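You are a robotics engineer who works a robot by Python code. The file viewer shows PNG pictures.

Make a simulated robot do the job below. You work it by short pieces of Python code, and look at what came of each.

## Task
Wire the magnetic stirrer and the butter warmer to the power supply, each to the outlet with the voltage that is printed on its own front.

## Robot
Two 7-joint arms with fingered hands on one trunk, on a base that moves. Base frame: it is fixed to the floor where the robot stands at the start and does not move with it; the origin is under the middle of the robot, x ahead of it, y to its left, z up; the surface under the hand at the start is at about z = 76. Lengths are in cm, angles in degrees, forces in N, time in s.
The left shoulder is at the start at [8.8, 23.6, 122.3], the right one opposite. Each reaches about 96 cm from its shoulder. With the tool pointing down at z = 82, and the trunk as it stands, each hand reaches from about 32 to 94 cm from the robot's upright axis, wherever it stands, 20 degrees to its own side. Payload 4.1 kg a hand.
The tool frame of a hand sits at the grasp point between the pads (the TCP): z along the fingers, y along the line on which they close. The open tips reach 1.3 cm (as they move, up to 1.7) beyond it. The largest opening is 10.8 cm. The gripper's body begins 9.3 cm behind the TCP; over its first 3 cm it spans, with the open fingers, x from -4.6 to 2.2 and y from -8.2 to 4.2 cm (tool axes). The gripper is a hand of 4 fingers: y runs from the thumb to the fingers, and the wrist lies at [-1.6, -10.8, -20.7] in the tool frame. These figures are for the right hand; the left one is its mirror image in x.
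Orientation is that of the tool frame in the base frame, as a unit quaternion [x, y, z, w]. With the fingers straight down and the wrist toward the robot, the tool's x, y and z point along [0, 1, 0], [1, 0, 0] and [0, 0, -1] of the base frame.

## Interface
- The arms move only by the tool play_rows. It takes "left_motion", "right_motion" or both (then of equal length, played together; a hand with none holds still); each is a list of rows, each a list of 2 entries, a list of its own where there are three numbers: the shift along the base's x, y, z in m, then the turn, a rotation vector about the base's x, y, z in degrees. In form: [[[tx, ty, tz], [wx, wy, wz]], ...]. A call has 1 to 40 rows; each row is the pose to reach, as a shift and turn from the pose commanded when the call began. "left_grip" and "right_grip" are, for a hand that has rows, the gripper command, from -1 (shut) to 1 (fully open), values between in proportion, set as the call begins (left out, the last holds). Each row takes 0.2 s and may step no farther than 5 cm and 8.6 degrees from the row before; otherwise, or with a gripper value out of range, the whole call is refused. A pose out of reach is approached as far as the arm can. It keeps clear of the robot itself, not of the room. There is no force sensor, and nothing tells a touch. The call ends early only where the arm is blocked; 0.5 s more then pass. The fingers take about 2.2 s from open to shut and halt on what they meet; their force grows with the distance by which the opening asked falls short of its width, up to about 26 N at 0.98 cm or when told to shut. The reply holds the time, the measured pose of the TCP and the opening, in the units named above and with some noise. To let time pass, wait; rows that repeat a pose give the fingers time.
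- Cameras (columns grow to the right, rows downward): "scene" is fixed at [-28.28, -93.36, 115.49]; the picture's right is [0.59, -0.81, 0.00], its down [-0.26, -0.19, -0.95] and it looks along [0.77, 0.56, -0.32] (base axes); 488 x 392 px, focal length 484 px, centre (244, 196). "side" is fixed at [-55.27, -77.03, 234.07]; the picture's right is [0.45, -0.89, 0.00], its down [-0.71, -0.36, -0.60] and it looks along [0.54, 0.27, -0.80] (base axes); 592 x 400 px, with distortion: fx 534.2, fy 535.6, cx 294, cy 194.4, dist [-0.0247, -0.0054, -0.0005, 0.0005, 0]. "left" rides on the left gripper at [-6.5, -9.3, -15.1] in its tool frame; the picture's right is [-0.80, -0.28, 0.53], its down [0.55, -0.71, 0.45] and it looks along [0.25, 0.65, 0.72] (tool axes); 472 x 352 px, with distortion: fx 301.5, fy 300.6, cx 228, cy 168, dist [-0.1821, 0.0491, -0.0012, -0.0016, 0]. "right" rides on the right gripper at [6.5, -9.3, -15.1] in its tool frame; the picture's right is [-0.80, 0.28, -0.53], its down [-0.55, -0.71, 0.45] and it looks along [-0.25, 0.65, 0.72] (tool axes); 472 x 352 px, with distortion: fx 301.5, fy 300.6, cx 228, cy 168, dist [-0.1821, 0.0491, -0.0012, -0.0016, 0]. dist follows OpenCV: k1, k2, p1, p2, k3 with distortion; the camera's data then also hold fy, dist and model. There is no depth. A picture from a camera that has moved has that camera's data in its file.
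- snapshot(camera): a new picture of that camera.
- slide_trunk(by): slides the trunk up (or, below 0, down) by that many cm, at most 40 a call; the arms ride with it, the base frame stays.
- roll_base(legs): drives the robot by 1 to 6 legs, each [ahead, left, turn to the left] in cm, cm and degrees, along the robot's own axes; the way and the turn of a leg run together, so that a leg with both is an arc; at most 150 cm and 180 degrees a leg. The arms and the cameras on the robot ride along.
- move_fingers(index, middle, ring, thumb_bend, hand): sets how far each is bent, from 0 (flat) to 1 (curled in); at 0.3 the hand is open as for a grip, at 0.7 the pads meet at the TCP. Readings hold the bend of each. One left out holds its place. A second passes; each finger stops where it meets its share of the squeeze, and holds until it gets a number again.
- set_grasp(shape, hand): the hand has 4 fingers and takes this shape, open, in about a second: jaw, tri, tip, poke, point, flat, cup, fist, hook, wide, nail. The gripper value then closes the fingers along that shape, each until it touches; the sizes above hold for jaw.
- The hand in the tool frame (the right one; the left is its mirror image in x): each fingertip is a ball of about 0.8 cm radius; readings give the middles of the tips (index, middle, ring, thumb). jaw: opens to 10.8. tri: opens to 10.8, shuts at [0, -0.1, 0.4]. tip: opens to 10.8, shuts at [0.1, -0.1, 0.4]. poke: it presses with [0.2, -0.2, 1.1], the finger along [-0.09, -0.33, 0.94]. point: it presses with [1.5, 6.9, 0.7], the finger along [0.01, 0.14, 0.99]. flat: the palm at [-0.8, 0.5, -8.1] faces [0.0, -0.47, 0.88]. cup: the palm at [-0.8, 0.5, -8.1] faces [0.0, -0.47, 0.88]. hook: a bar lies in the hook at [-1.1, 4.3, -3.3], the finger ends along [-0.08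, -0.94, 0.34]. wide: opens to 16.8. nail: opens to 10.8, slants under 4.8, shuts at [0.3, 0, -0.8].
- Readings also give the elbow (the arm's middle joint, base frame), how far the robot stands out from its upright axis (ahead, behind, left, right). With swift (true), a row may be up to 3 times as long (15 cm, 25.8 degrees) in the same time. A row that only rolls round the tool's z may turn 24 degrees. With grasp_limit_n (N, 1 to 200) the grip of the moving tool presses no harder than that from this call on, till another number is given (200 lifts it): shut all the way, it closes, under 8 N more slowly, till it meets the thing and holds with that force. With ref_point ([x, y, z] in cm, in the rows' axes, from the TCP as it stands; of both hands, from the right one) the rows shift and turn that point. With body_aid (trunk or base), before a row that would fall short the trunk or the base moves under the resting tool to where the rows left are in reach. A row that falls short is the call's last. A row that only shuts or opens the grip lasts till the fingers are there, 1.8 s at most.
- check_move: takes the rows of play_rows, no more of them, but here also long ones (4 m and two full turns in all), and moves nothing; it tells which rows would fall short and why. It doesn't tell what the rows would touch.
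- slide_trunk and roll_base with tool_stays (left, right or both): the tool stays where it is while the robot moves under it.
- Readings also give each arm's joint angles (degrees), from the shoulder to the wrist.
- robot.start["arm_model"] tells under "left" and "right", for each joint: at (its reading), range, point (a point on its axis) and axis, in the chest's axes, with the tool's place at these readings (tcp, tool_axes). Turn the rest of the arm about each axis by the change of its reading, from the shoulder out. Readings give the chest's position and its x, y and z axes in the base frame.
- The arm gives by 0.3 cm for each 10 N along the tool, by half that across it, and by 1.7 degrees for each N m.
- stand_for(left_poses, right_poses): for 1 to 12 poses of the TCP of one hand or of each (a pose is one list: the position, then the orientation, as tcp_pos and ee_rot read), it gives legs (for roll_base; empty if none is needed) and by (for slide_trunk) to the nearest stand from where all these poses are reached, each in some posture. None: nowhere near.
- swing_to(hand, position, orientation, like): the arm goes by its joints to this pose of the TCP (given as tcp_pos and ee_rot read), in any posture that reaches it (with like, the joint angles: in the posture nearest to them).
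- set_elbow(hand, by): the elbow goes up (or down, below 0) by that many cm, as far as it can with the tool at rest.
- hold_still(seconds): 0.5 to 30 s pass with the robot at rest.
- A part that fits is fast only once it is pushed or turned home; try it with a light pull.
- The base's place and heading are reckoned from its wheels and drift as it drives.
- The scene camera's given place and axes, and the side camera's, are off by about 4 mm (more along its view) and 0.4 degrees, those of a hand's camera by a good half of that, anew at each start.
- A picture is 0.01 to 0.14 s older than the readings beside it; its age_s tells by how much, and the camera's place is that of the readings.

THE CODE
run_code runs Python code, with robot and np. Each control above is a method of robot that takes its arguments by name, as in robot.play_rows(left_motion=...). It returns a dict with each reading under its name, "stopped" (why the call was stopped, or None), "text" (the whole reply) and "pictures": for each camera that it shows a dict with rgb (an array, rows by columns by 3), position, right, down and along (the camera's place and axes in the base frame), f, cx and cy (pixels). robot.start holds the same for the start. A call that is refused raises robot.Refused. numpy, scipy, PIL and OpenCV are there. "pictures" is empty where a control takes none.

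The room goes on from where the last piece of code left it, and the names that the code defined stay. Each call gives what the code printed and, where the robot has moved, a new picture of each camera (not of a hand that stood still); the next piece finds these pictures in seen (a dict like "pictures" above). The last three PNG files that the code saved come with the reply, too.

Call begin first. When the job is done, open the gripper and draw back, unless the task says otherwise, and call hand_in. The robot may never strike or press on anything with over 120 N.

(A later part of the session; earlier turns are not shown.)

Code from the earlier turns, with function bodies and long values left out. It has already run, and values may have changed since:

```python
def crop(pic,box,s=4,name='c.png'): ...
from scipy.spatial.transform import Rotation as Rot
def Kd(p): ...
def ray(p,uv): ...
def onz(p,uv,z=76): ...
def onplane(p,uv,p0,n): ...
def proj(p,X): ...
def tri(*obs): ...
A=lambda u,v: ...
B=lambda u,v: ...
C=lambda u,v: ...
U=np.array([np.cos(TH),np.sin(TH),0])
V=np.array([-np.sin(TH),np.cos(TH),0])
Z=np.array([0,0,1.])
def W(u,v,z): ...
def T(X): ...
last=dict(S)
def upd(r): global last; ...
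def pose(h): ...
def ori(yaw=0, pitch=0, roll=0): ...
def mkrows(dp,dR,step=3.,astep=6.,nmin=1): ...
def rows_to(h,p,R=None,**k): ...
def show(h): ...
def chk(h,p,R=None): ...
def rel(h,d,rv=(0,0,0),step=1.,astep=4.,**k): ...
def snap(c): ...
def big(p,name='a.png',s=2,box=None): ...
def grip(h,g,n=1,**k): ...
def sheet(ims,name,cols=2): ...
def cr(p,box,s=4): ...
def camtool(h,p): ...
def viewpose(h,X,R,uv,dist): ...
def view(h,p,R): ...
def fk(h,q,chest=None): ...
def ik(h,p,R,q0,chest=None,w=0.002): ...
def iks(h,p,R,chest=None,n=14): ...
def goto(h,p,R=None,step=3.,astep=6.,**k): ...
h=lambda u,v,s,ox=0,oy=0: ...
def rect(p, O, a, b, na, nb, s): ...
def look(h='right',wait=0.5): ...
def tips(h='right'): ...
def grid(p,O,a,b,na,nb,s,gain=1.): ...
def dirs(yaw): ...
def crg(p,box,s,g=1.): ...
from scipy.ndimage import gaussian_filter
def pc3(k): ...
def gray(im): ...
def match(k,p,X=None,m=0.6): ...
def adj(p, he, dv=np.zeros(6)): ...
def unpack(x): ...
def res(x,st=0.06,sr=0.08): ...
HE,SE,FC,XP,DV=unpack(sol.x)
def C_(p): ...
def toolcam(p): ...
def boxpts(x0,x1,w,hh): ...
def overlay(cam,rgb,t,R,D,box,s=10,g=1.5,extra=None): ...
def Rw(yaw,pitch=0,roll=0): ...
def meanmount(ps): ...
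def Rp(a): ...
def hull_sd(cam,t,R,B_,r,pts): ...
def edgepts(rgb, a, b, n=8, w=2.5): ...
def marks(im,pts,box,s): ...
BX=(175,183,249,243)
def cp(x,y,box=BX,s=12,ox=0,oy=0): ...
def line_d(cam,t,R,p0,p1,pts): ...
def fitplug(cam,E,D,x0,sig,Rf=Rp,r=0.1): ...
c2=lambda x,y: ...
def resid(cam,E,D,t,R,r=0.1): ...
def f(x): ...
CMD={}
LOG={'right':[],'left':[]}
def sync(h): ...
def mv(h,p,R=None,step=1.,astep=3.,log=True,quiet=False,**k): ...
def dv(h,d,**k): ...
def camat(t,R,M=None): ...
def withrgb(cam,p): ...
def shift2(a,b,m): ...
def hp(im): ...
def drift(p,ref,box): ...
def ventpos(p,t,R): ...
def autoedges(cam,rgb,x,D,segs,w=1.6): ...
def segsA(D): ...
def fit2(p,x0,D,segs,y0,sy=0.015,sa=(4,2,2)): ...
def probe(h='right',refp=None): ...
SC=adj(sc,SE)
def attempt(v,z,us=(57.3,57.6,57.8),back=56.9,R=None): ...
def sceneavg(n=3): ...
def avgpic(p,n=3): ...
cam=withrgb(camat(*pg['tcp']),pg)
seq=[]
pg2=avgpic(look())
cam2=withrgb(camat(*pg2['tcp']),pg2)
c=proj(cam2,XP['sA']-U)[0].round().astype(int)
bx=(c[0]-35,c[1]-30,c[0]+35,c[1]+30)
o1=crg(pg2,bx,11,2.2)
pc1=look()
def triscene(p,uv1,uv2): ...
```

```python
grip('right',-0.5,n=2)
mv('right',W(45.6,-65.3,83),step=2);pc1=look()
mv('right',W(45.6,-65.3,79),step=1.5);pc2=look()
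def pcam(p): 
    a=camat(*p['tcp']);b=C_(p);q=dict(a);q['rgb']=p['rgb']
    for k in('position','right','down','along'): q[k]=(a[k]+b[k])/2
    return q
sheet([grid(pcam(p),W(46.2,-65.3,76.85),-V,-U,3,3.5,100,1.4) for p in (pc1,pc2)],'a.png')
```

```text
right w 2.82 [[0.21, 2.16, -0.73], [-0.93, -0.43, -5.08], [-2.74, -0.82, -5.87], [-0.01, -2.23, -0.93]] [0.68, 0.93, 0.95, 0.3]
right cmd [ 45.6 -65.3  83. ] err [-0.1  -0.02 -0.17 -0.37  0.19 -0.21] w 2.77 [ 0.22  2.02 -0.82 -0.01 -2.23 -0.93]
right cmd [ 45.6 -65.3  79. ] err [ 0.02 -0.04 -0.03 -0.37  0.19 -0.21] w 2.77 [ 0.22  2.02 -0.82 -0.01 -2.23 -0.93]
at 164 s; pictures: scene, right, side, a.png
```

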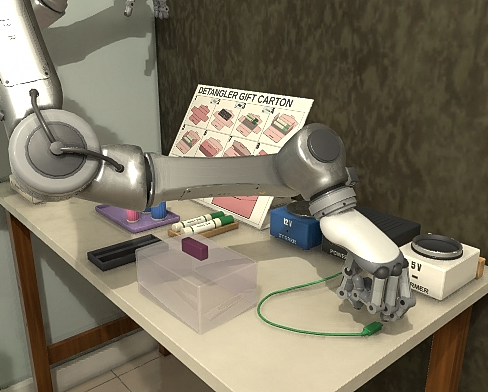

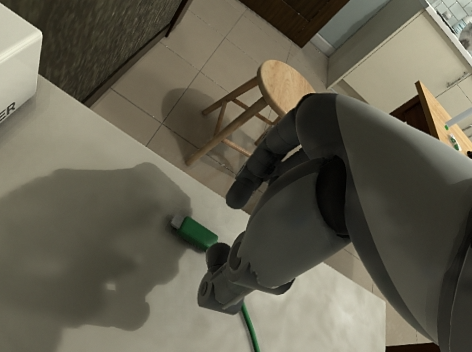

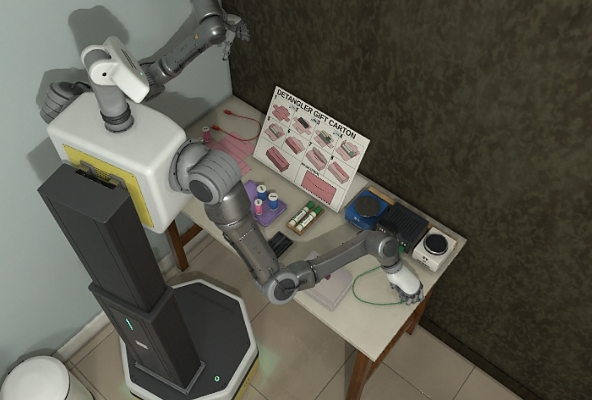

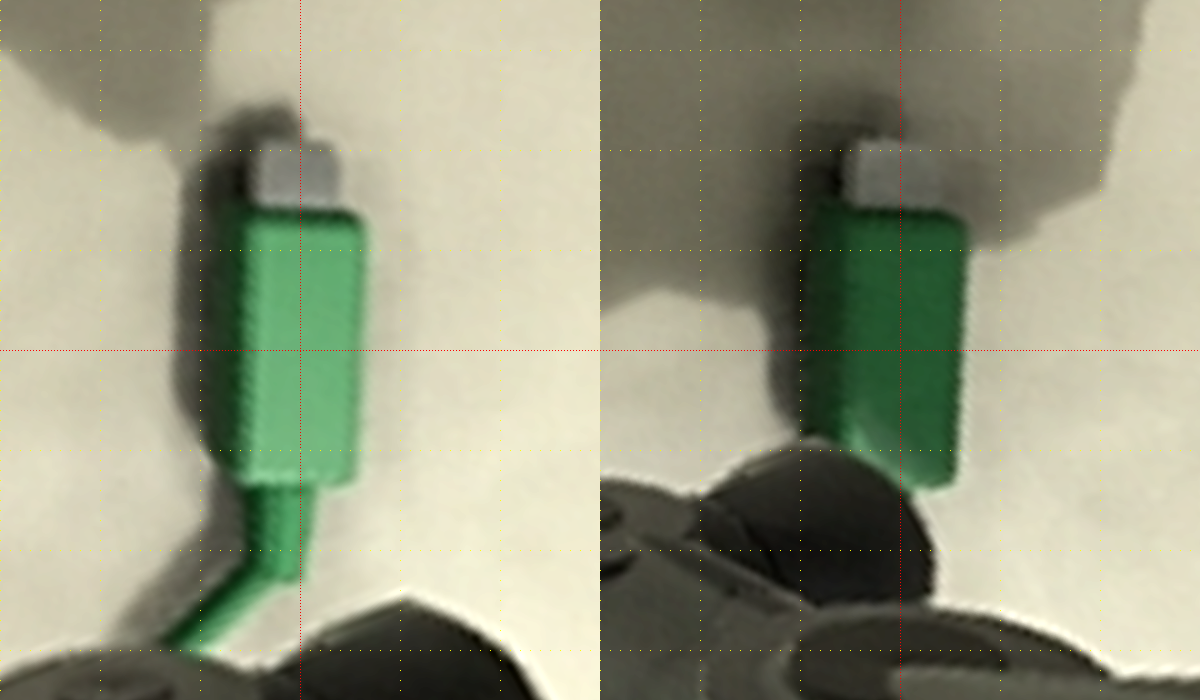

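```python
mv('right',W(45.62,-65.3,76.7),ori(-92.5),step=.6)
mv('right',W(45.62,-65.3,76.3),step=.2);pc3_=avgpic(look())
mv('right',W(45.62,-65.3,75.98),step=.2,log=False)
grip('right',-1,grasp_limit_n=5);pc4=look()
mv('right',W(45.62,-65.3,78.5),step=.8);pc5=look()
grip('right',-1,n=3,grasp_limit_n=10);pc6=avgpic(look())
sheet([crg(p,BX,10,2) for p in (pc3_,pc4,pc5,pc6)],'a.png')
```

```text
right cmd [ 45.62 -65.3   76.7 ] err [-0.07  0.07  0.02 -0.36  0.2  -0.01] w 2.77 [ 0.22  2.02 -0.82 -0.01 -2.23 -0.93]
right cmd [ 45.62 -65.3   76.3 ] err [-0.04 -0.04 -0.14 -0.47  0.07 -0.01] w 2.77 [ 0.22  2.02 -0.82 -0.01 -2.23 -0.93]
right cmd [ 45.62 -65.3   75.98] err [ 0.04 -0.12  0.   -0.36  0.2  -0.01] w 2.76 [ 0.22  2.02 -0.82 -0.01 -2.23 -0.93]
right w 1.09 [[0.33, 1.28, -0.76], [-0.95, -0.34, -5.6], [-2.69, -0.71, -6.28], [0.22, -1.33, -0.91]] [0.72, 0.96, 0.97, 0.3]
right cmd [ 45.62 -65.3   78.5 ] err [-0.08 -0.01  0.05 -0.47  0.07 -0.01] w 0.97 [ 0.22  1.29 -0.74  0.14 -1.32 -0.86]
right w 0.9 [[0.3, 1.26, -0.85], [-0.91, -0.3, -6.33], [-2.8, -0.39, -7.04], [0.15, -1.17, -0.86]] [0.72, 1.0, 1.0, 0.29]
at 173 s; pictures: scene, right, side, a.png
```

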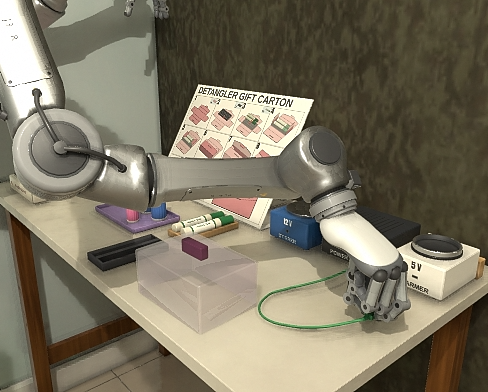

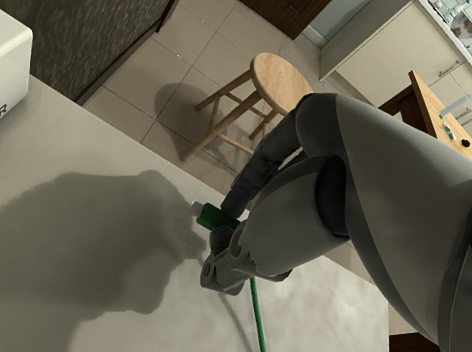

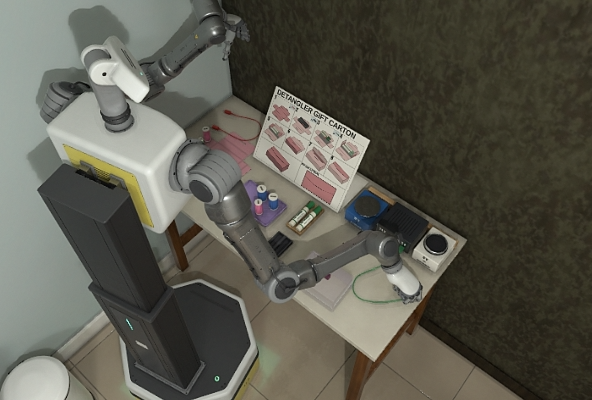

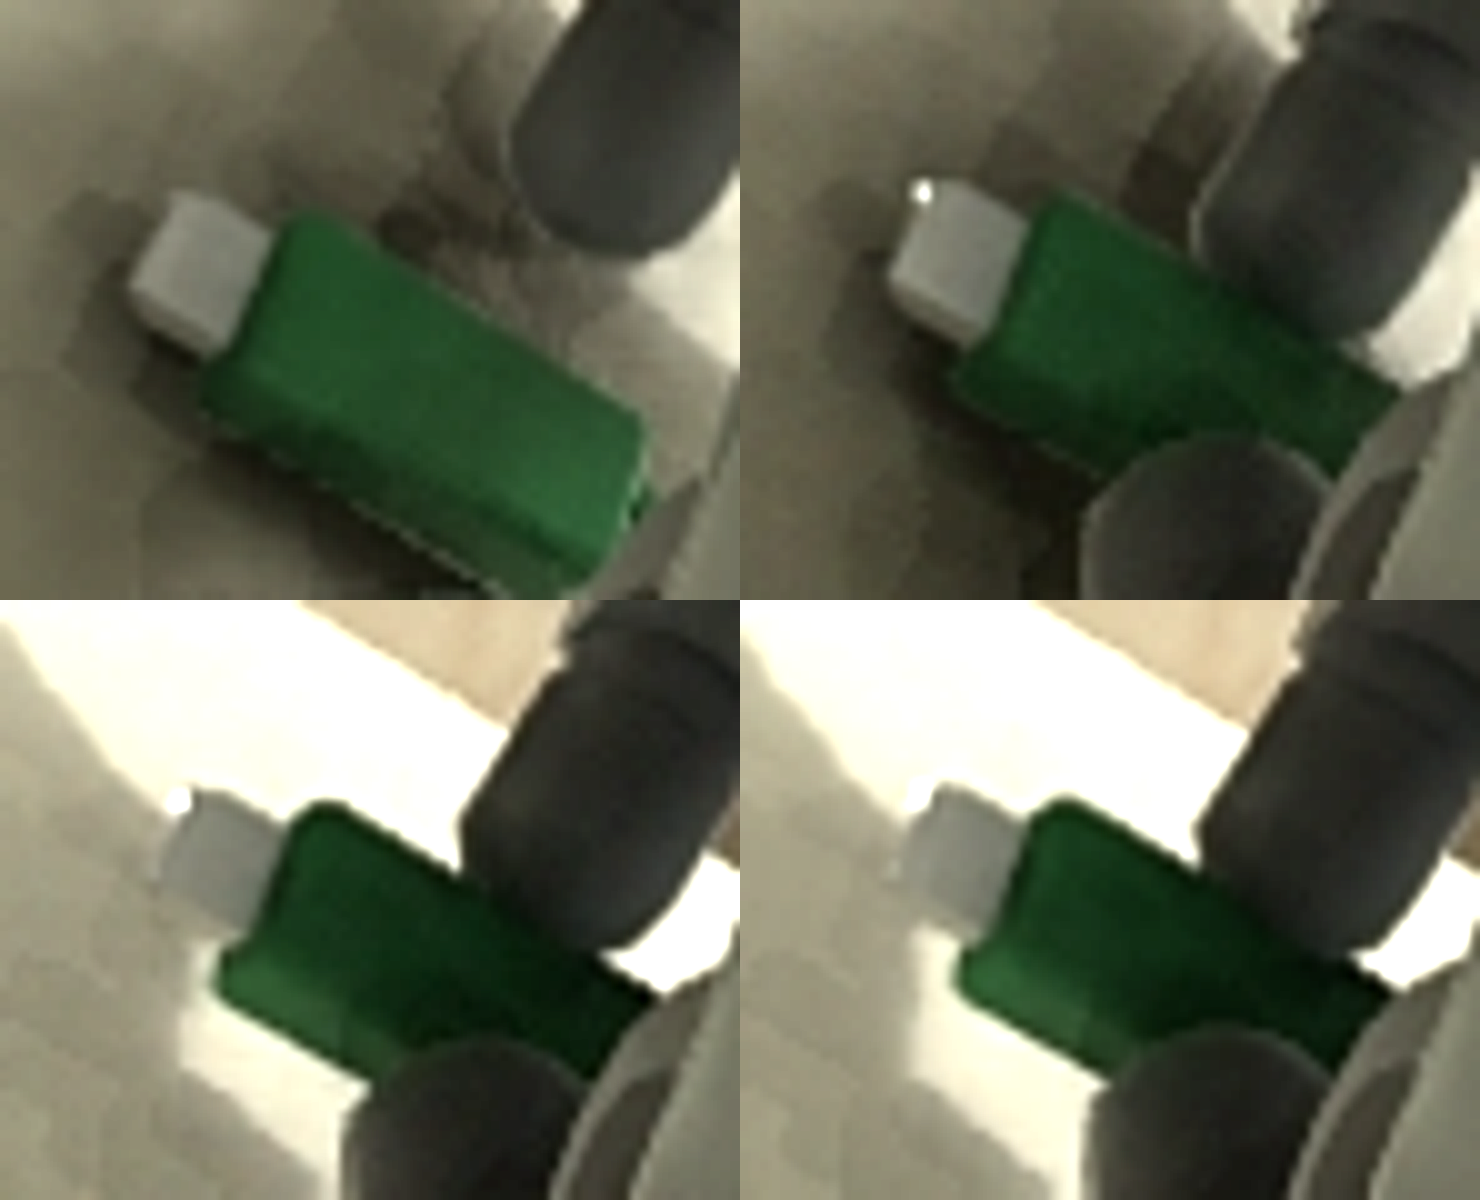

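```python
DC=dict(L=2.7,w=1.27,h=0.82,nl=0.68,nw=0.85,nh=0.28)
def segsC(D):
    w,hh,nw,nh=D['w']/2-.04,D['h']/2-.04,D['nw']/2-.02,D['nh']/2-.02
    return [('body',[-.2,-w,hh],[-.7,-w,hh],6),('body',[-2.1,-w,hh],[-2.4,-w,hh],3),('body',[-.2,w,-hh],[-.9,w,-hh],8),('nose',[.15,-nw,nh],[.5,-nw,nh],4),('root',[0,-.33,nh],[0,.33,nh],8)]
xa,_,o1=fit2(pc3_,np.array([1.95,0,-.2,0,0,0]),DC,segsC(DC)+[('body',[-1,-.6,.37],[-2,-.6,.37],6),('body',[-1,.6,-.37],[-2.4,.6,-.37],6)],0.0,sy=.03,sa=(3,.5,.5))
xC,tipC,o2=fit2(pc6,np.array([1.95,0.04,-.4,0,0,0]),DC,segsC(DC),0.04)
sheet([o1,o2],'a.png')
```

```text
plug [ 1.91  0.03 -0.04 -1.02  0.05 -0.01] tip [ 2.59  0.04 -0.04] rms 0.9320569633522492
plug [ 1.91  0.04 -0.28  0.42 -1.25  2.23] tip [ 2.59  0.03 -0.26] rms 0.7058234502793138
at 173 s; pictures: a.png
```

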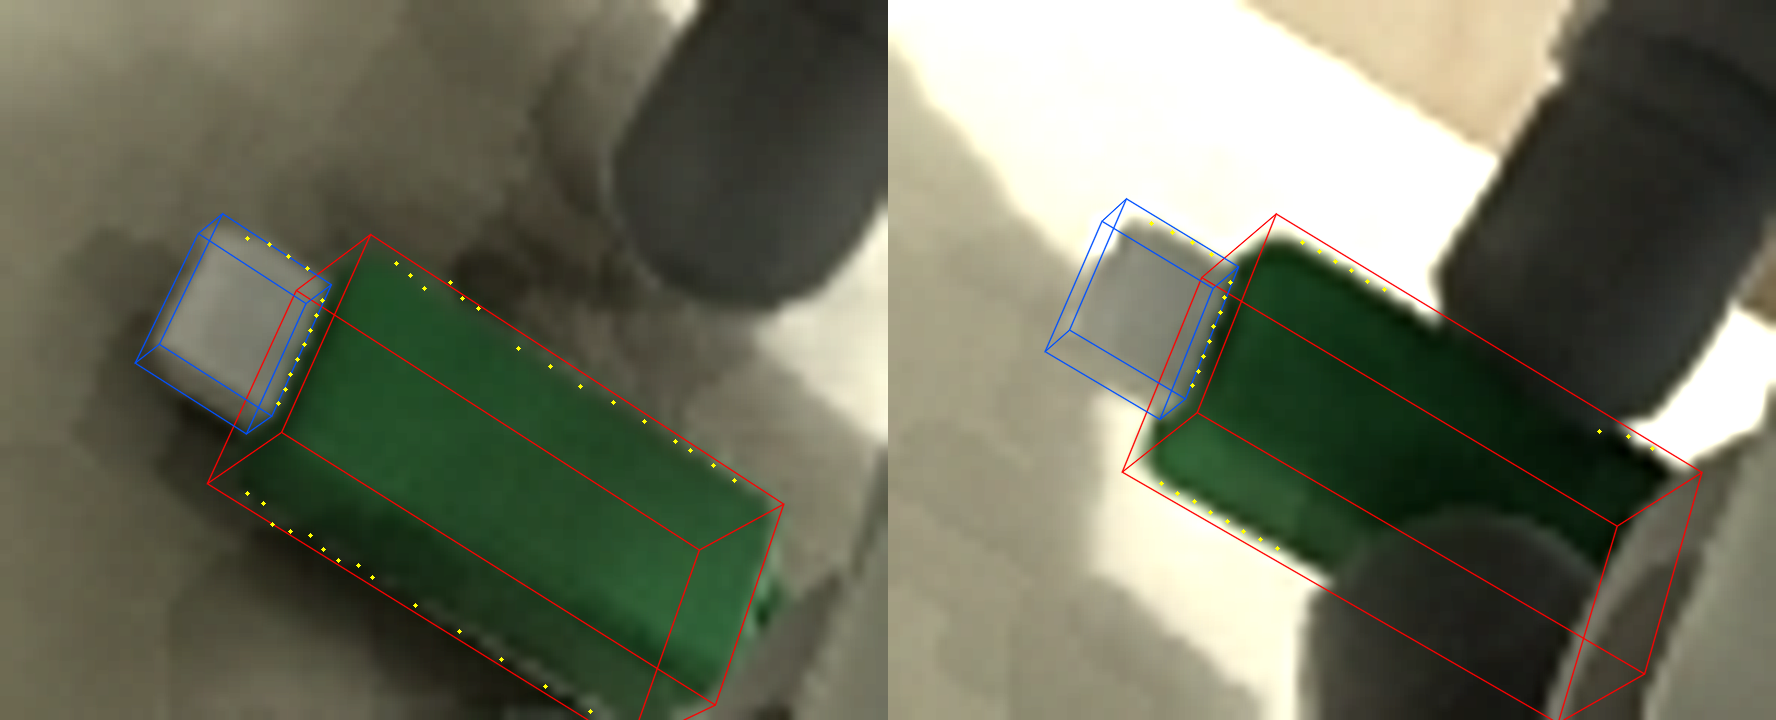

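```python
LOG['right'].clear()
for u in (49,52,54,55.5,56.3):
    mv('right',W(u,-63.27,78.45),ori(-90.7))
print(np.mean(LOG['right'],0))
pr=avgpic(look());avg=sceneavg()
xC,tipC,o2=fit2(pr,xC,DC,segsC(DC),0.0)
t=CMD['right'][0]+W(*np.mean(LOG['right'],0)[:3]);R=Rot.from_rotvec(W(*np.mean(LOG['right'],0)[3:]),degrees=True)*CMD['right'][1]
print('tip at',T(t+R.apply(tipC)),'socket',T(XP['sC']))
c=proj(SC,t)[0].round().astype(int)
sheet([o2,overlay(SC,avg,t+R.apply(xC[:3]),R*Rp(xC[3:]),DC,(c[0]-16,c[1]-17,c[0]+24,c[1]+13),22,1.5,extra=np.array([XP['sC']])),grid(withrgb(camat(t,R),pr),W(61,-66,81.4),-V,-U,5,4,80)],'a.png')
```

```text
right cmd [ 49.   -63.27  78.45] err [-0.11 -0.11  0.06  0.11  0.01 -0.19] w 0.89 [ 0.3   1.26 -0.85  0.15 -1.17 -0.86]
right cmd [ 52.   -63.27  78.45] err [-0.11 -0.13 -0.01  0.11  0.01 -0.19] w 0.89 [ 0.3   1.26 -0.85  0.15 -1.17 -0.86]
right cmd [ 54.   -63.27  78.45] err [ 0.11  0.03  0.06  0.11  0.01 -0.19] w 0.89 [ 0.3   1.26 -0.85  0.15 -1.17 -0.86]
right cmd [ 55.5  -63.27  78.45] err [-0.01 -0.02 -0.07  0.11  0.01 -0.19] w 0.89 [ 0.3   1.26 -0.85  0.15 -1.17 -0.86]
right cmd [ 56.3  -63.27  78.45] err [-0.17 -0.13 -0.02  0.11  0.01 -0.19] w 0.88 [ 0.3   1.26 -0.85  0.15 -1.17 -0.86]
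[-0.06 -0.07  0.    0.11  0.01 -0.19]
plug [ 1.9   0.03 -0.3  -0.65 -2.2   5.13] tip [ 2.58  0.04 -0.27] rms 0.5768442689394108
tip at [ 58.82 -63.42  78.72] socket [ 60.44 -63.3   78.78]
at 179 s; pictures: scene, right, side, a.png
```

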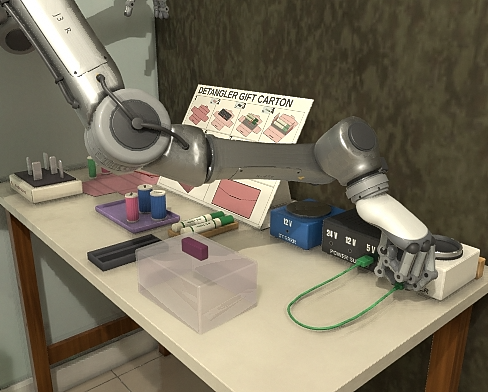

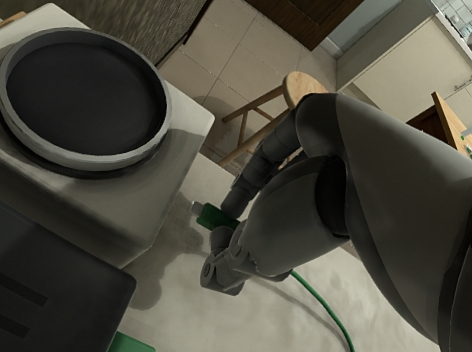

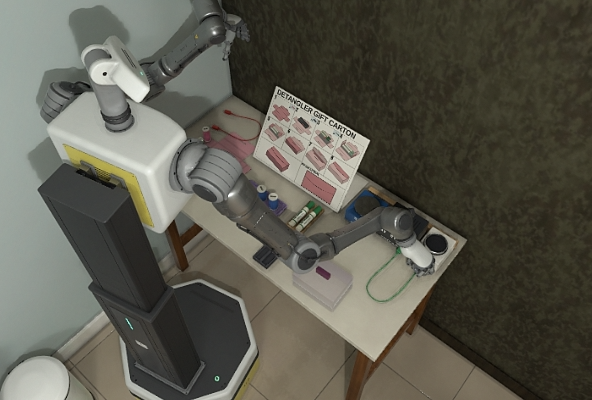

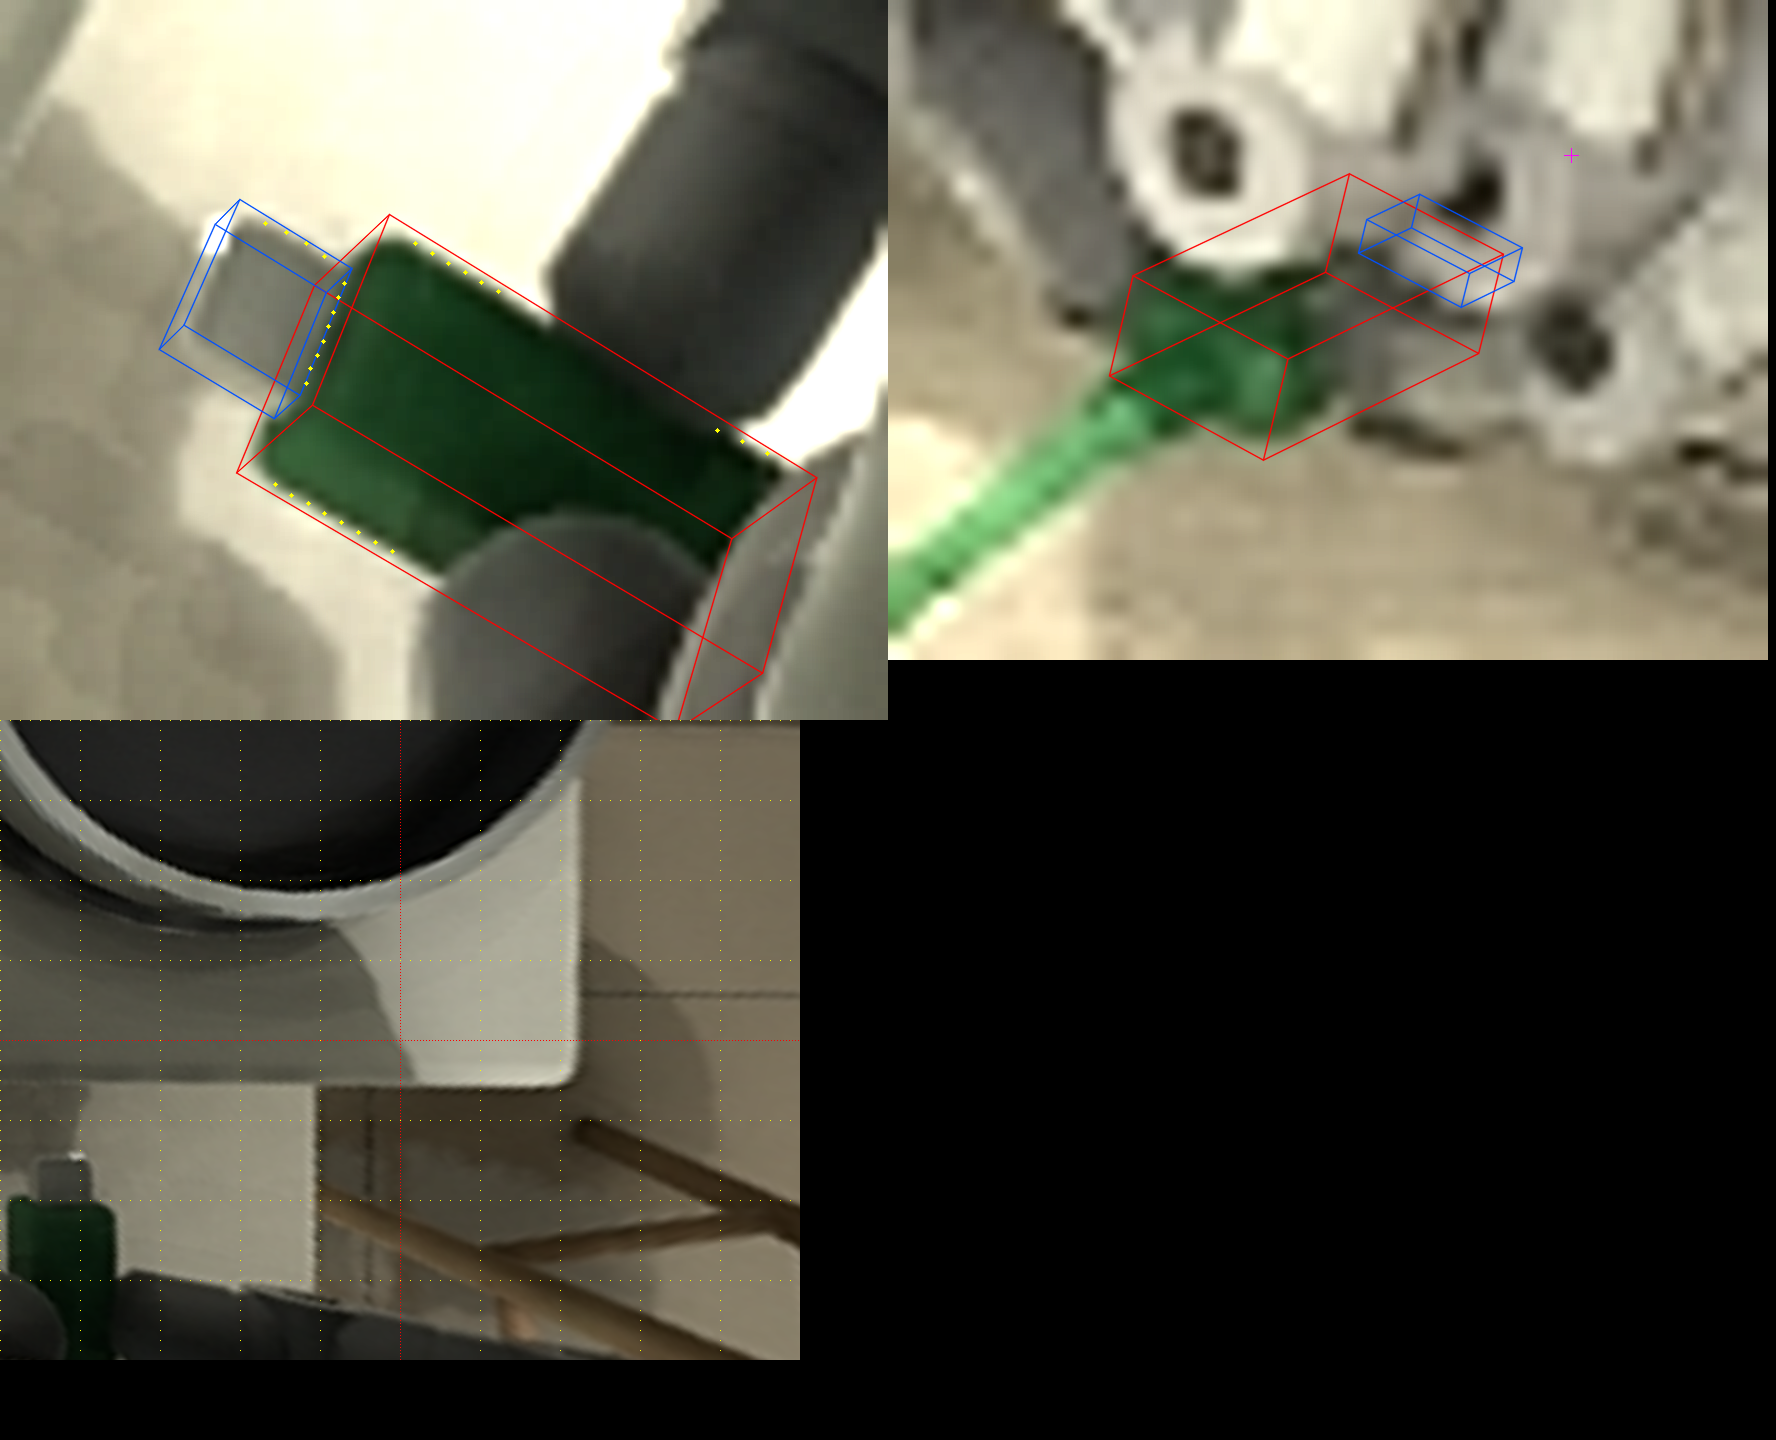

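```python
def mktrack(p,t,R,X,w,hh):
    tpl=gaussian_filter(gray(rect(withrgb(camat(t,R),p),X,-V,-U,w,hh,40)),1.5)
    def f(p,t,R):
        d,mx=shift2(tpl,gaussian_filter(gray(rect(withrgb(camat(t,R),p),X,-V,-U,w+.6,hh+.8,40)),1.5),0);d=d/40
        return np.array([T(t)[0]+d[1],T(t)[1]+d[0]]),mx
    return f
track=mktrack(pr,t,R,W(60.6,-68.05,81.4),.6,.6)
def probe(h='right',refp=None):
    p=look(h);v,mx=track(p,*CMD[h]);a=drift(p,refp,(212,226,236,250))[0];b=drift(p,refp,(226,192,246,218))[0]
    print('cmd',T(CMD[h][0]),'seen',v,round(mx,2),'read',T(p['tcp'][0]),'thumb',a,'index',b,'lean',last['chest axes'][0][2]);return p
seq=[]
for u in (57.2,57.5,57.7,57.9,58.1,58.3):
    mv('right',W(u,-63.19,78.46),step=.3,log=False,quiet=True);seq.append(probe('right',pr))
sheet([crg(p,BX,7,2) for p in seq],'a.png',3)
```

```text
cmd [ 57.2  -63.19  78.46] seen [ 57.13 -63.25] 0.98 read [ 57.12 -63.36  78.42] thumb [0.02 0.05] index [0.09 0.04] lean -0.0037
cmd [ 57.5  -63.19  78.46] seen [ 57.48 -63.16] 0.96 read [ 57.44 -63.34  78.37] thumb [0.01 0.05] index [0.09 0.04] lean -0.0037
cmd [ 57.7  -63.19  78.46] seen [ 57.58 -63.35] 0.96 read [ 57.57 -63.26  78.58] thumb [0.07 0.14] index [0.07 0.01] lean -0.0037
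cmd [ 57.9  -63.19  78.46] seen [ 57.75 -63.39] 0.96 read [ 57.84 -63.34  78.45] thumb [0.01 0.1 ] index [0.08 0.02] lean -0.0037
cmd [ 58.1  -63.19  78.46] seen [ 57.93 -63.36] 0.97 read [ 57.96 -63.22  78.57] thumb [0.04 0.17] index [ 0.06 -0.02] lean -0.0034
cmd [ 58.3  -63.19  78.46] seen [ 58.06 -63.39] 0.97 read [ 58.19 -63.26  78.44] thumb [-0.02  0.09] index [ 0.04 -0.04] lean -0.003
at 188 s; pictures: scene, right, side, a.png
```

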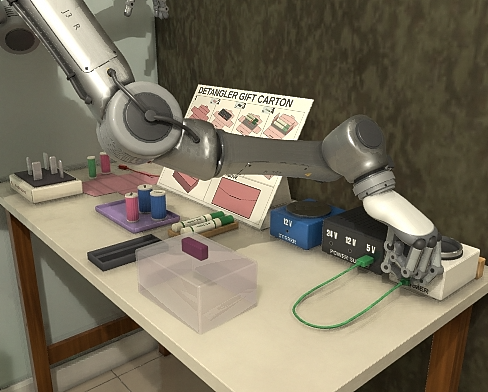

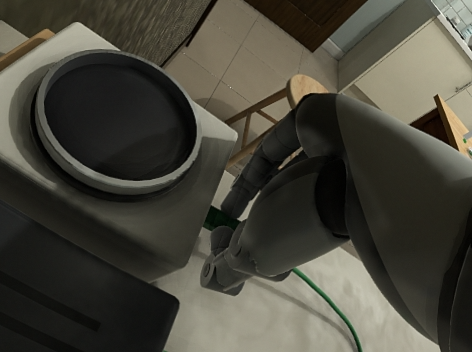

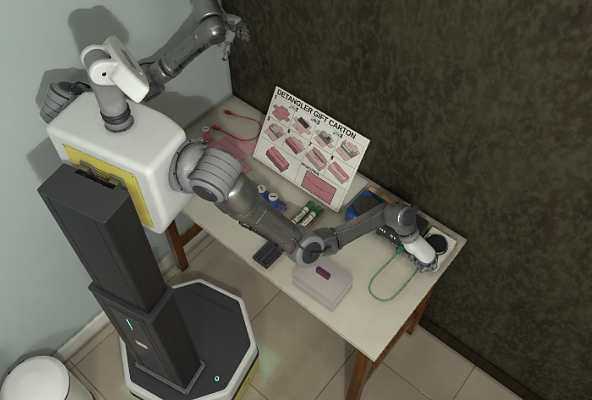

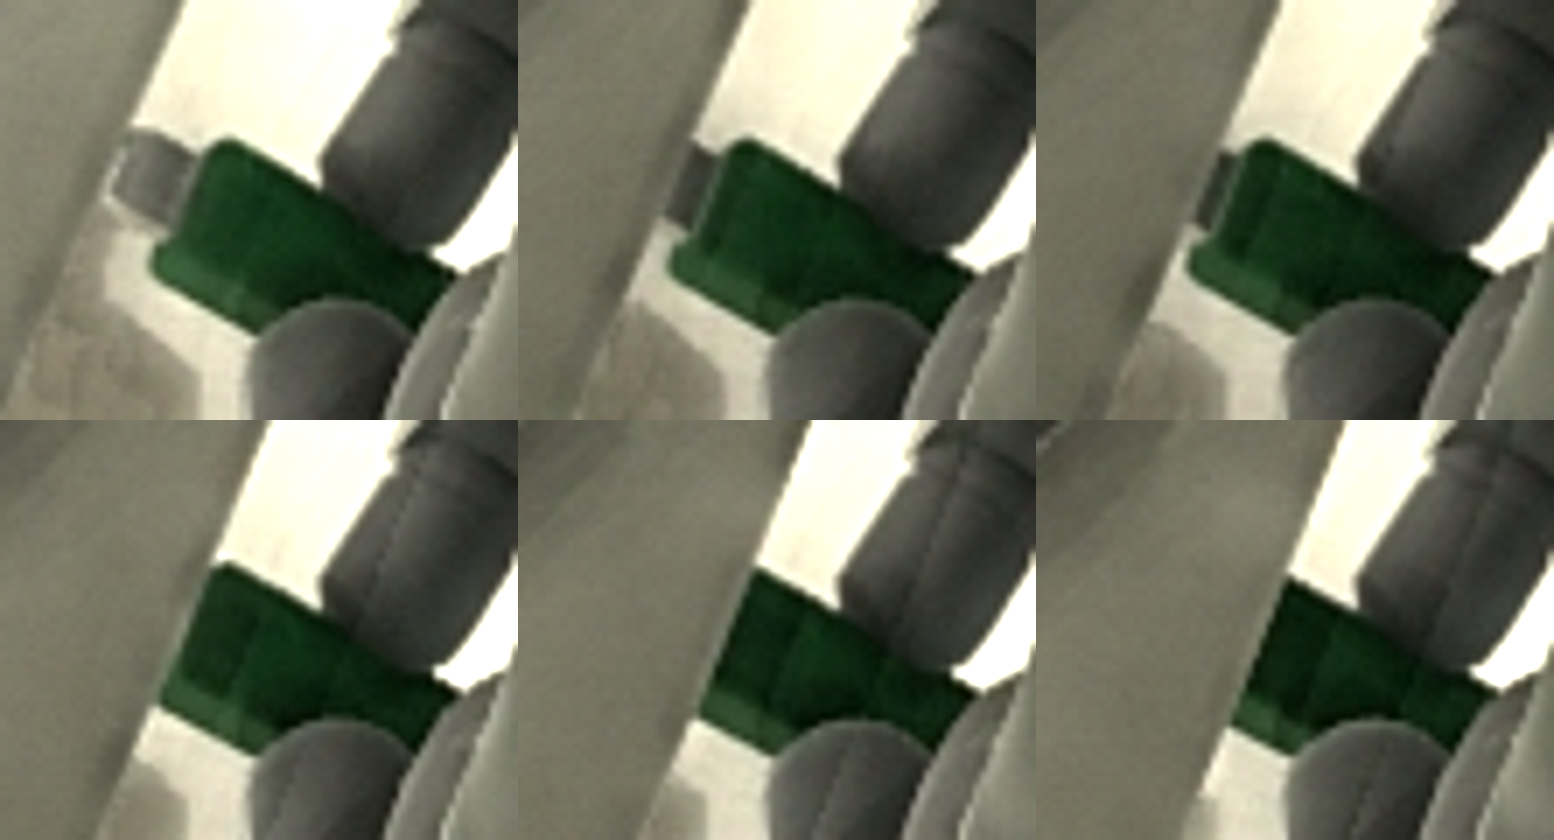

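```python
seq=[];prev=58.06
for u in (58.5,58.7,58.9,59.05):
    mv('right',W(u,-63.19,78.46),step=.3,log=False,quiet=True);seq.append(probe('right',pr))
    now=track(seq[-1],*CMD['right'])[0][0]
    if u-now>0.55: break
sheet([crg(p,BX,7,2.5) for p in seq],'a.png',2)
```

```text
cmd [ 58.5  -63.19  78.46] seen [ 58.14 -63.33] 0.97 read [ 58.24 -63.25  78.45] thumb [-0.05  0.05] index [ 0.02 -0.07] lean -0.0029
cmd [ 58.7  -63.19  78.46] seen [ 58.31 -63.39] 0.92 read [ 58.43 -63.26  78.64] thumb [-0.08 -0.04] index [ 0.01 -0.07] lean -0.0027
cmd [ 58.9  -63.19  78.46] seen [ 58.36 -63.37] 0.87 read [ 58.58 -63.29  78.52] thumb [-0.    0.09] index [ 0.06 -0.87] lean -0.0027
cmd [ 59.05 -63.19  78.46] seen [ 58.35 -63.36] 0.86 read [ 58.78 -63.21  78.53] thumb [0.12 0.04] index [ 2.05 -3.84] lean -0.003
at 192 s; pictures: scene, right, side, a.png
```

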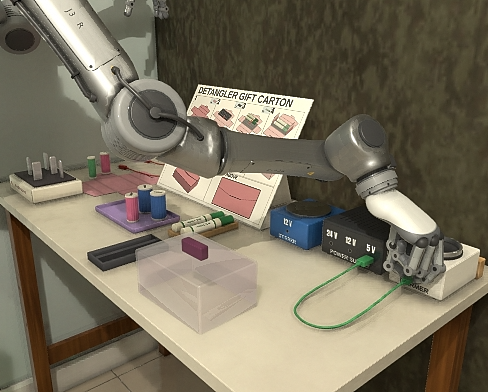

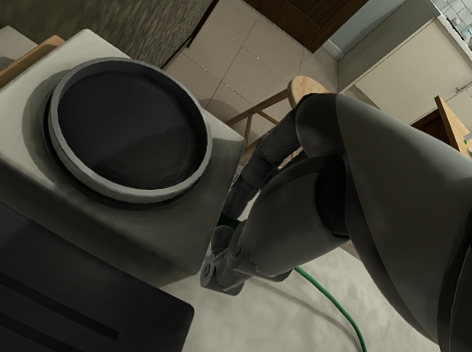

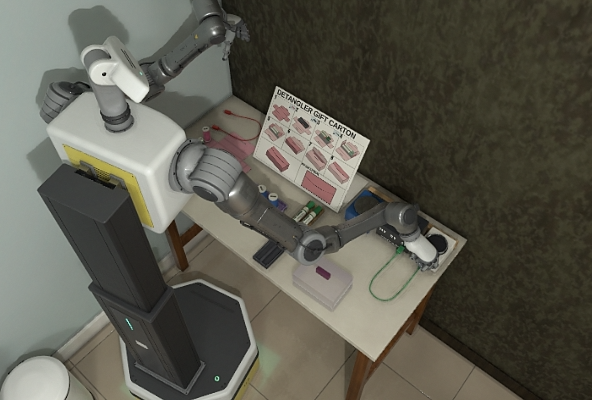

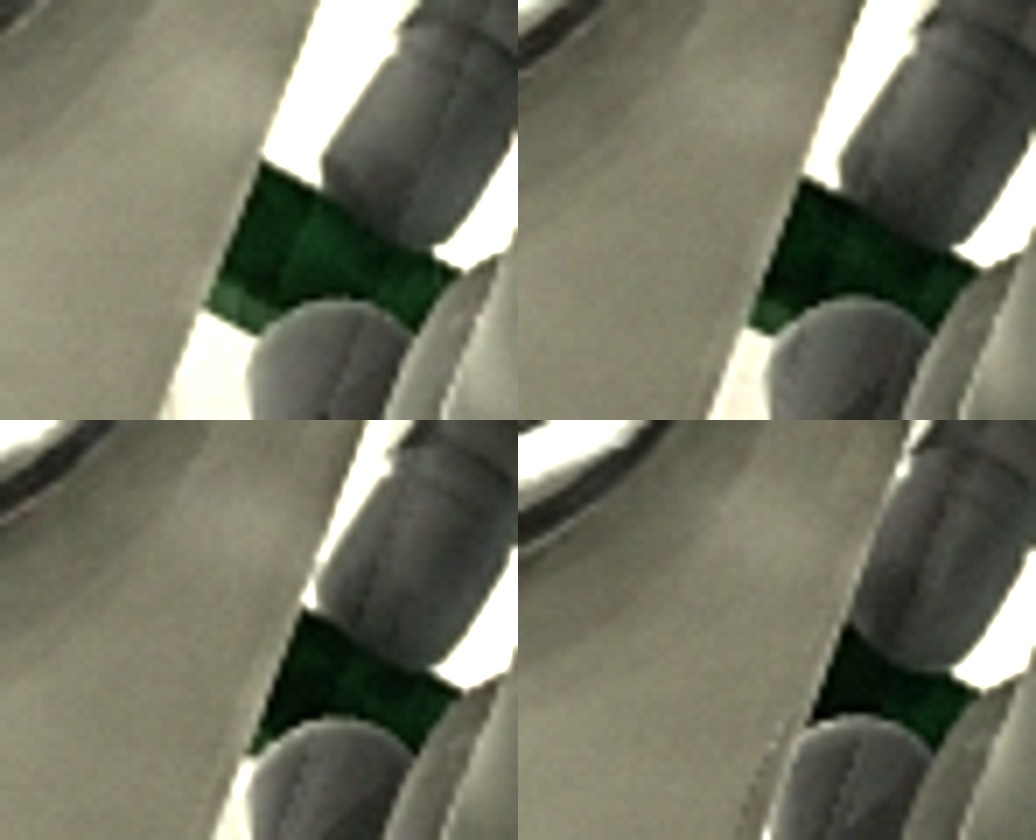

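```python
mv('right',W(58.75,-63.19,78.46),log=False)
grip('right',-0.4,n=4)
dv('right',(-1,0,0.3),step=.5);dv('right',(-1.5,0,3),step=1)
mv('right',W(53.4,-63.6,81.5),ori(-90,0))
def gapview(k,off=0,g=2.):
    p=avgpic(look());cam=pcam(p);c=proj(cam,XP[k]-U)[0].round().astype(int)
    return [crg(p,(c[0]-35,c[1]-30,c[0]+35,c[1]+30),11,g),grid(cam,XP[k]+Z*.4,-V,-U,2.5,3,110,g)],p
ims,pg3=gapview('sC',g=1.7);sheet(ims,'a.png')
```

```text
right cmd [ 58.75 -63.19  78.46] err [ 0.   -0.04  0.06  0.13 -0.1  -0.19] w 0.9 [ 0.38  1.18 -0.83  0.15 -1.17 -0.86]
right w 3.22 [[0.15, 2.46, -0.64], [-0.94, -0.39, -5.12], [-2.73, -0.81, -6.03], [-0.04, -2.5, -0.93]] [0.66, 0.93, 0.95, 0.29]
right cmd [ 57.75 -63.19  78.76] err [-0.09 -0.14  0.01  0.13 -0.1  -0.19] w 3.22 [ 0.15  2.46 -0.64 -0.04 -2.5  -0.93]
right cmd [ 56.25 -63.19  81.76] err [-0.21 -0.07  0.06  0.13 -0.1  -0.19] w 3.22 [ 0.15  2.46 -0.64 -0.04 -2.5  -0.93]
right cmd [ 53.4 -63.6  81.5] err [-0.18 -0.09  0.13  0.11  0.01 -0.33] w 3.22 [ 0.15  2.46 -0.64 -0.04 -2.5  -0.93]
at 199 s; pictures: scene, right, side, a.png
```

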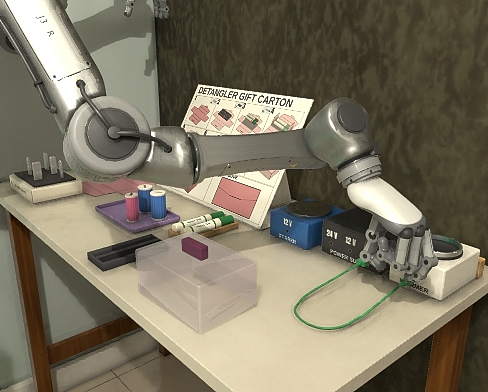

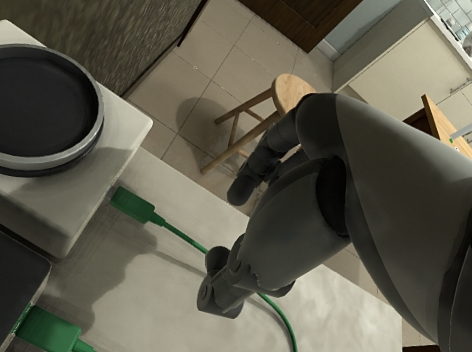

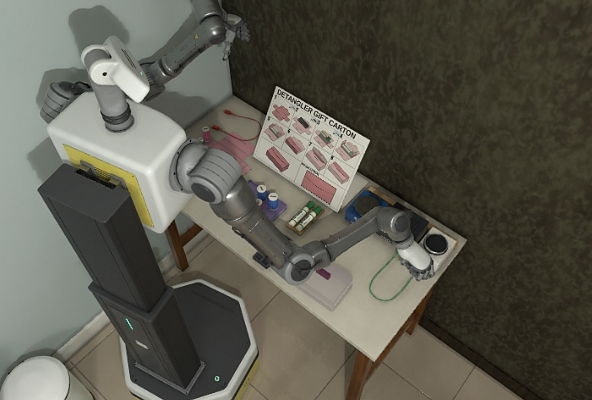

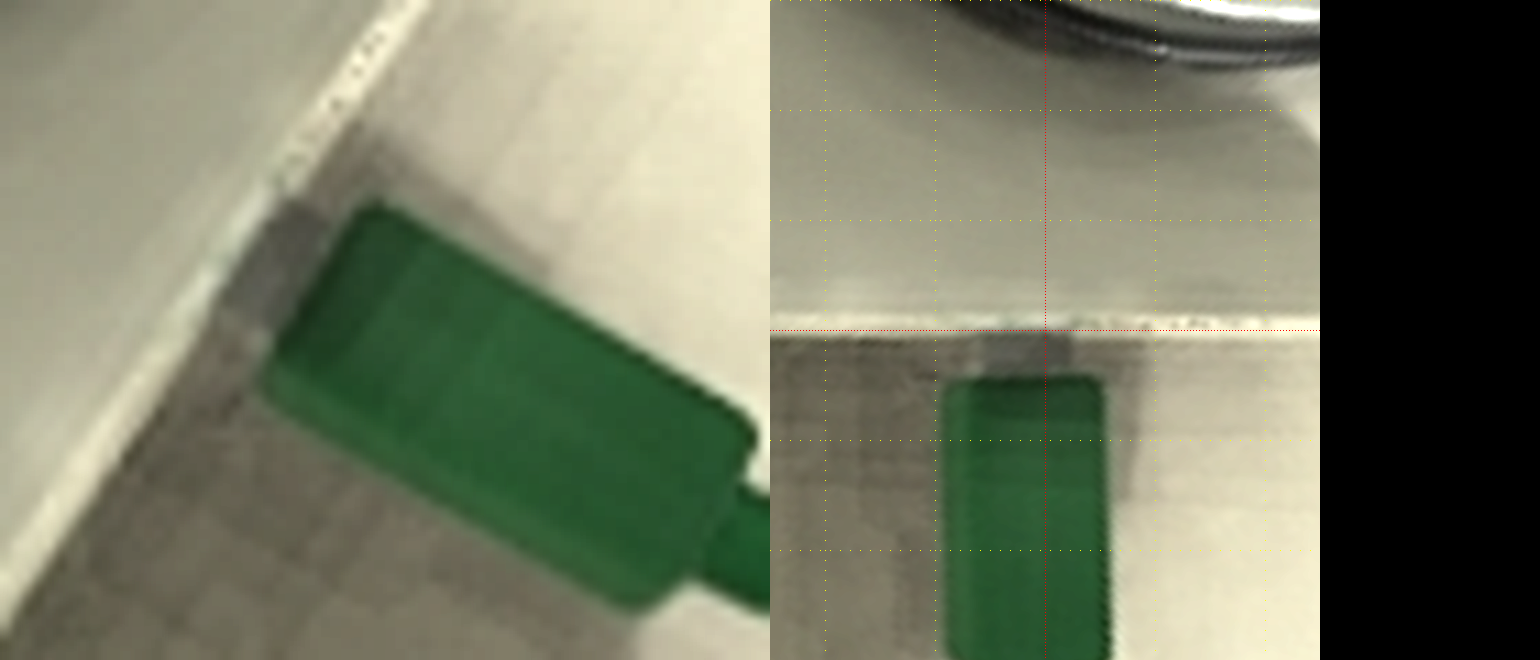

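```python
def pushhome(k,us,v,z,u0,g=-0.88,lim=8,L=2.7,R=None):
    R=R or ori(-90.3)
    mv('right',W(u0,v,81.5),R,quiet=True);mv('right',W(u0,v,z))
    grip('right',g,n=4,grasp_limit_n=lim);out=[]
    for u in us:
        mv('right',W(u,v,z),step=.2,log=False,quiet=True);p=look();print(u,T(p['tcp'][0]),p['tips'][[0,3]].ravel(),last['right_width'],last['chest axes'][0][2]);out.append(p)
    sheet([grid(pcam(p),XP[k]+Z*.4-U*L,-V,-U,1.5,2,100,2.5) for p in out],'a.png',6);return out
seq=pushhome('sC',(56.0,56.5,56.8,57.1,57.3,57.5),-63.22,78.0,55.9)
```

```text
right cmd [ 55.9  -63.22  78.  ] err [ 0.01  0.08  0.06  0.1   0.13 -0.14] w 3.22 [ 0.15  2.46 -0.64 -0.04 -2.5  -0.93]
right w 0.7 [[0.29, 1.08, -0.72], [-0.94, -0.45, -5.05], [-2.73, -0.81, -6.03], [0.18, -1.14, -0.89]] [0.72, 0.93, 0.95, 0.3]
56.0 [ 55.95 -63.17  78.1 ] [ 0.29  1.08 -0.72  0.18 -1.14 -0.89] 0.74 -0.0036
56.5 [ 56.46 -63.34  78.01] [ 0.29  1.08 -0.72  0.18 -1.14 -0.89] 0.74 -0.0036
56.8 [ 56.69 -63.22  78.02] [ 0.34  1.15 -0.75  0.07 -1.25 -0.88] 0.58 -0.0035
57.1 [ 56.88 -63.15  78.13] [ 0.25  1.23 -0.71  0.08 -1.3  -0.74] 0.67 -0.0033
57.3 [ 57.26 -63.16  77.98] [ 0.31  1.18 -0.71  0.15 -1.21 -0.89] 0.8 -0.0036
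57.5 [ 57.32 -63.18  78.02] [ 0.17  1.17 -0.69  0.15 -1.21 -0.89] 0.7 -0.0033
at 210 s; pictures: scene, right, side, a.png
```

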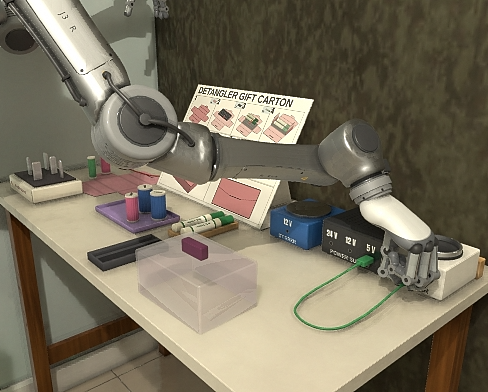

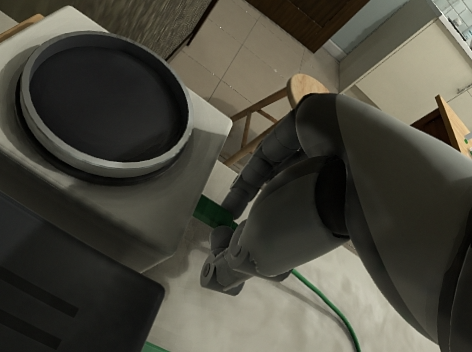

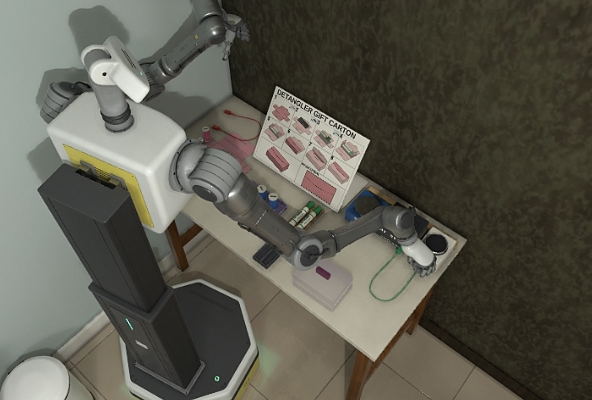

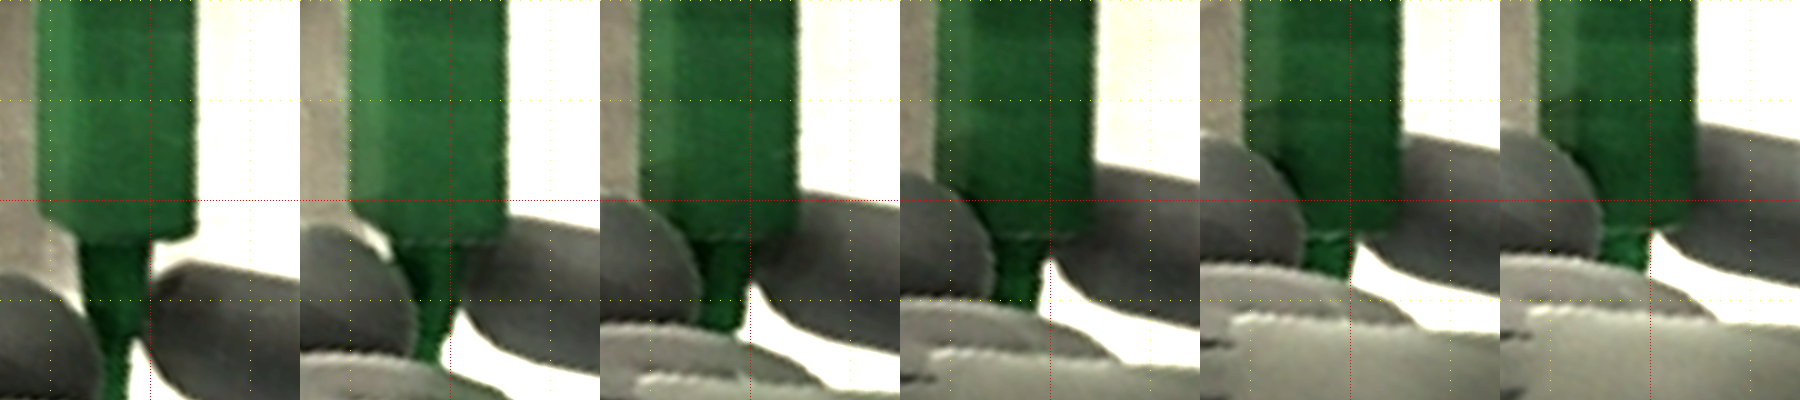

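```python
grip('right',-0.5,n=3);mv('right',W(56.25,-63.22,78.0),step=.5,log=False)
grip('right',-1,n=5,grasp_limit_n=14)
def pushsteps(k,us,v,z,L=2.7):
    out=[]
    for u in us:
        mv('right',W(u,v,z),step=.2,log=False,quiet=True);p=look();print(u,T(p['tcp'][0]),p['tips'][[0,3]].ravel(),last['right_width'],last['chest axes'][0][2]);out.append(p)
    sheet([grid(pcam(p),XP[k]+Z*.4-U*L,-V,-U,1.5,2,100,2.5) for p in out],'a.png',6);return out
seq=pushsteps('sC',(56.3,56.6,56.9,57.15,57.4),-63.22,78.0)
```

```text
right w 2.8 [[0.22, 2.19, -0.79], [-0.94, -0.45, -5.05], [-2.73, -0.81, -6.03], [0.04, -2.21, -0.92]] [0.68, 0.93, 0.95, 0.29]
right cmd [ 56.25 -63.22  78.  ] err [-0.01  0.01  0.   -0.13  0.1  -0.03] w 2.72 [ 0.22  2.19 -0.79  0.04 -2.21 -0.92]
right w 0.01 [[0.51, 0.91, -0.71], [-0.86, -0.41, -6.17], [-2.71, -0.56, -6.81], [0.2, -0.61, -0.93]] [0.73, 1.0, 1.0, 0.29]
56.3 [ 56.07 -63.19  77.88] [ 0.51  0.91 -0.71  0.2  -0.61 -0.93] 0.01 -0.0033
56.6 [ 56.17 -63.26  78.01] [ 0.51  0.91 -0.71  0.2  -0.61 -0.93] 0.01 -0.0027
56.9 [ 56.61 -63.16  77.89] [ 0.31  0.8  -0.71  0.14 -0.66 -0.77] 0.01 -0.003
57.15 [ 56.51 -63.36  77.78] [ 0.64  0.79 -0.63  0.27 -0.56 -0.84] 0.01 -0.0022
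57.4 [ 56.72 -63.21  77.87] [ 0.27  0.75 -0.52  0.12 -0.6  -0.73] 0.01 -0.002
at 221 s; pictures: scene, right, side, a.png
```

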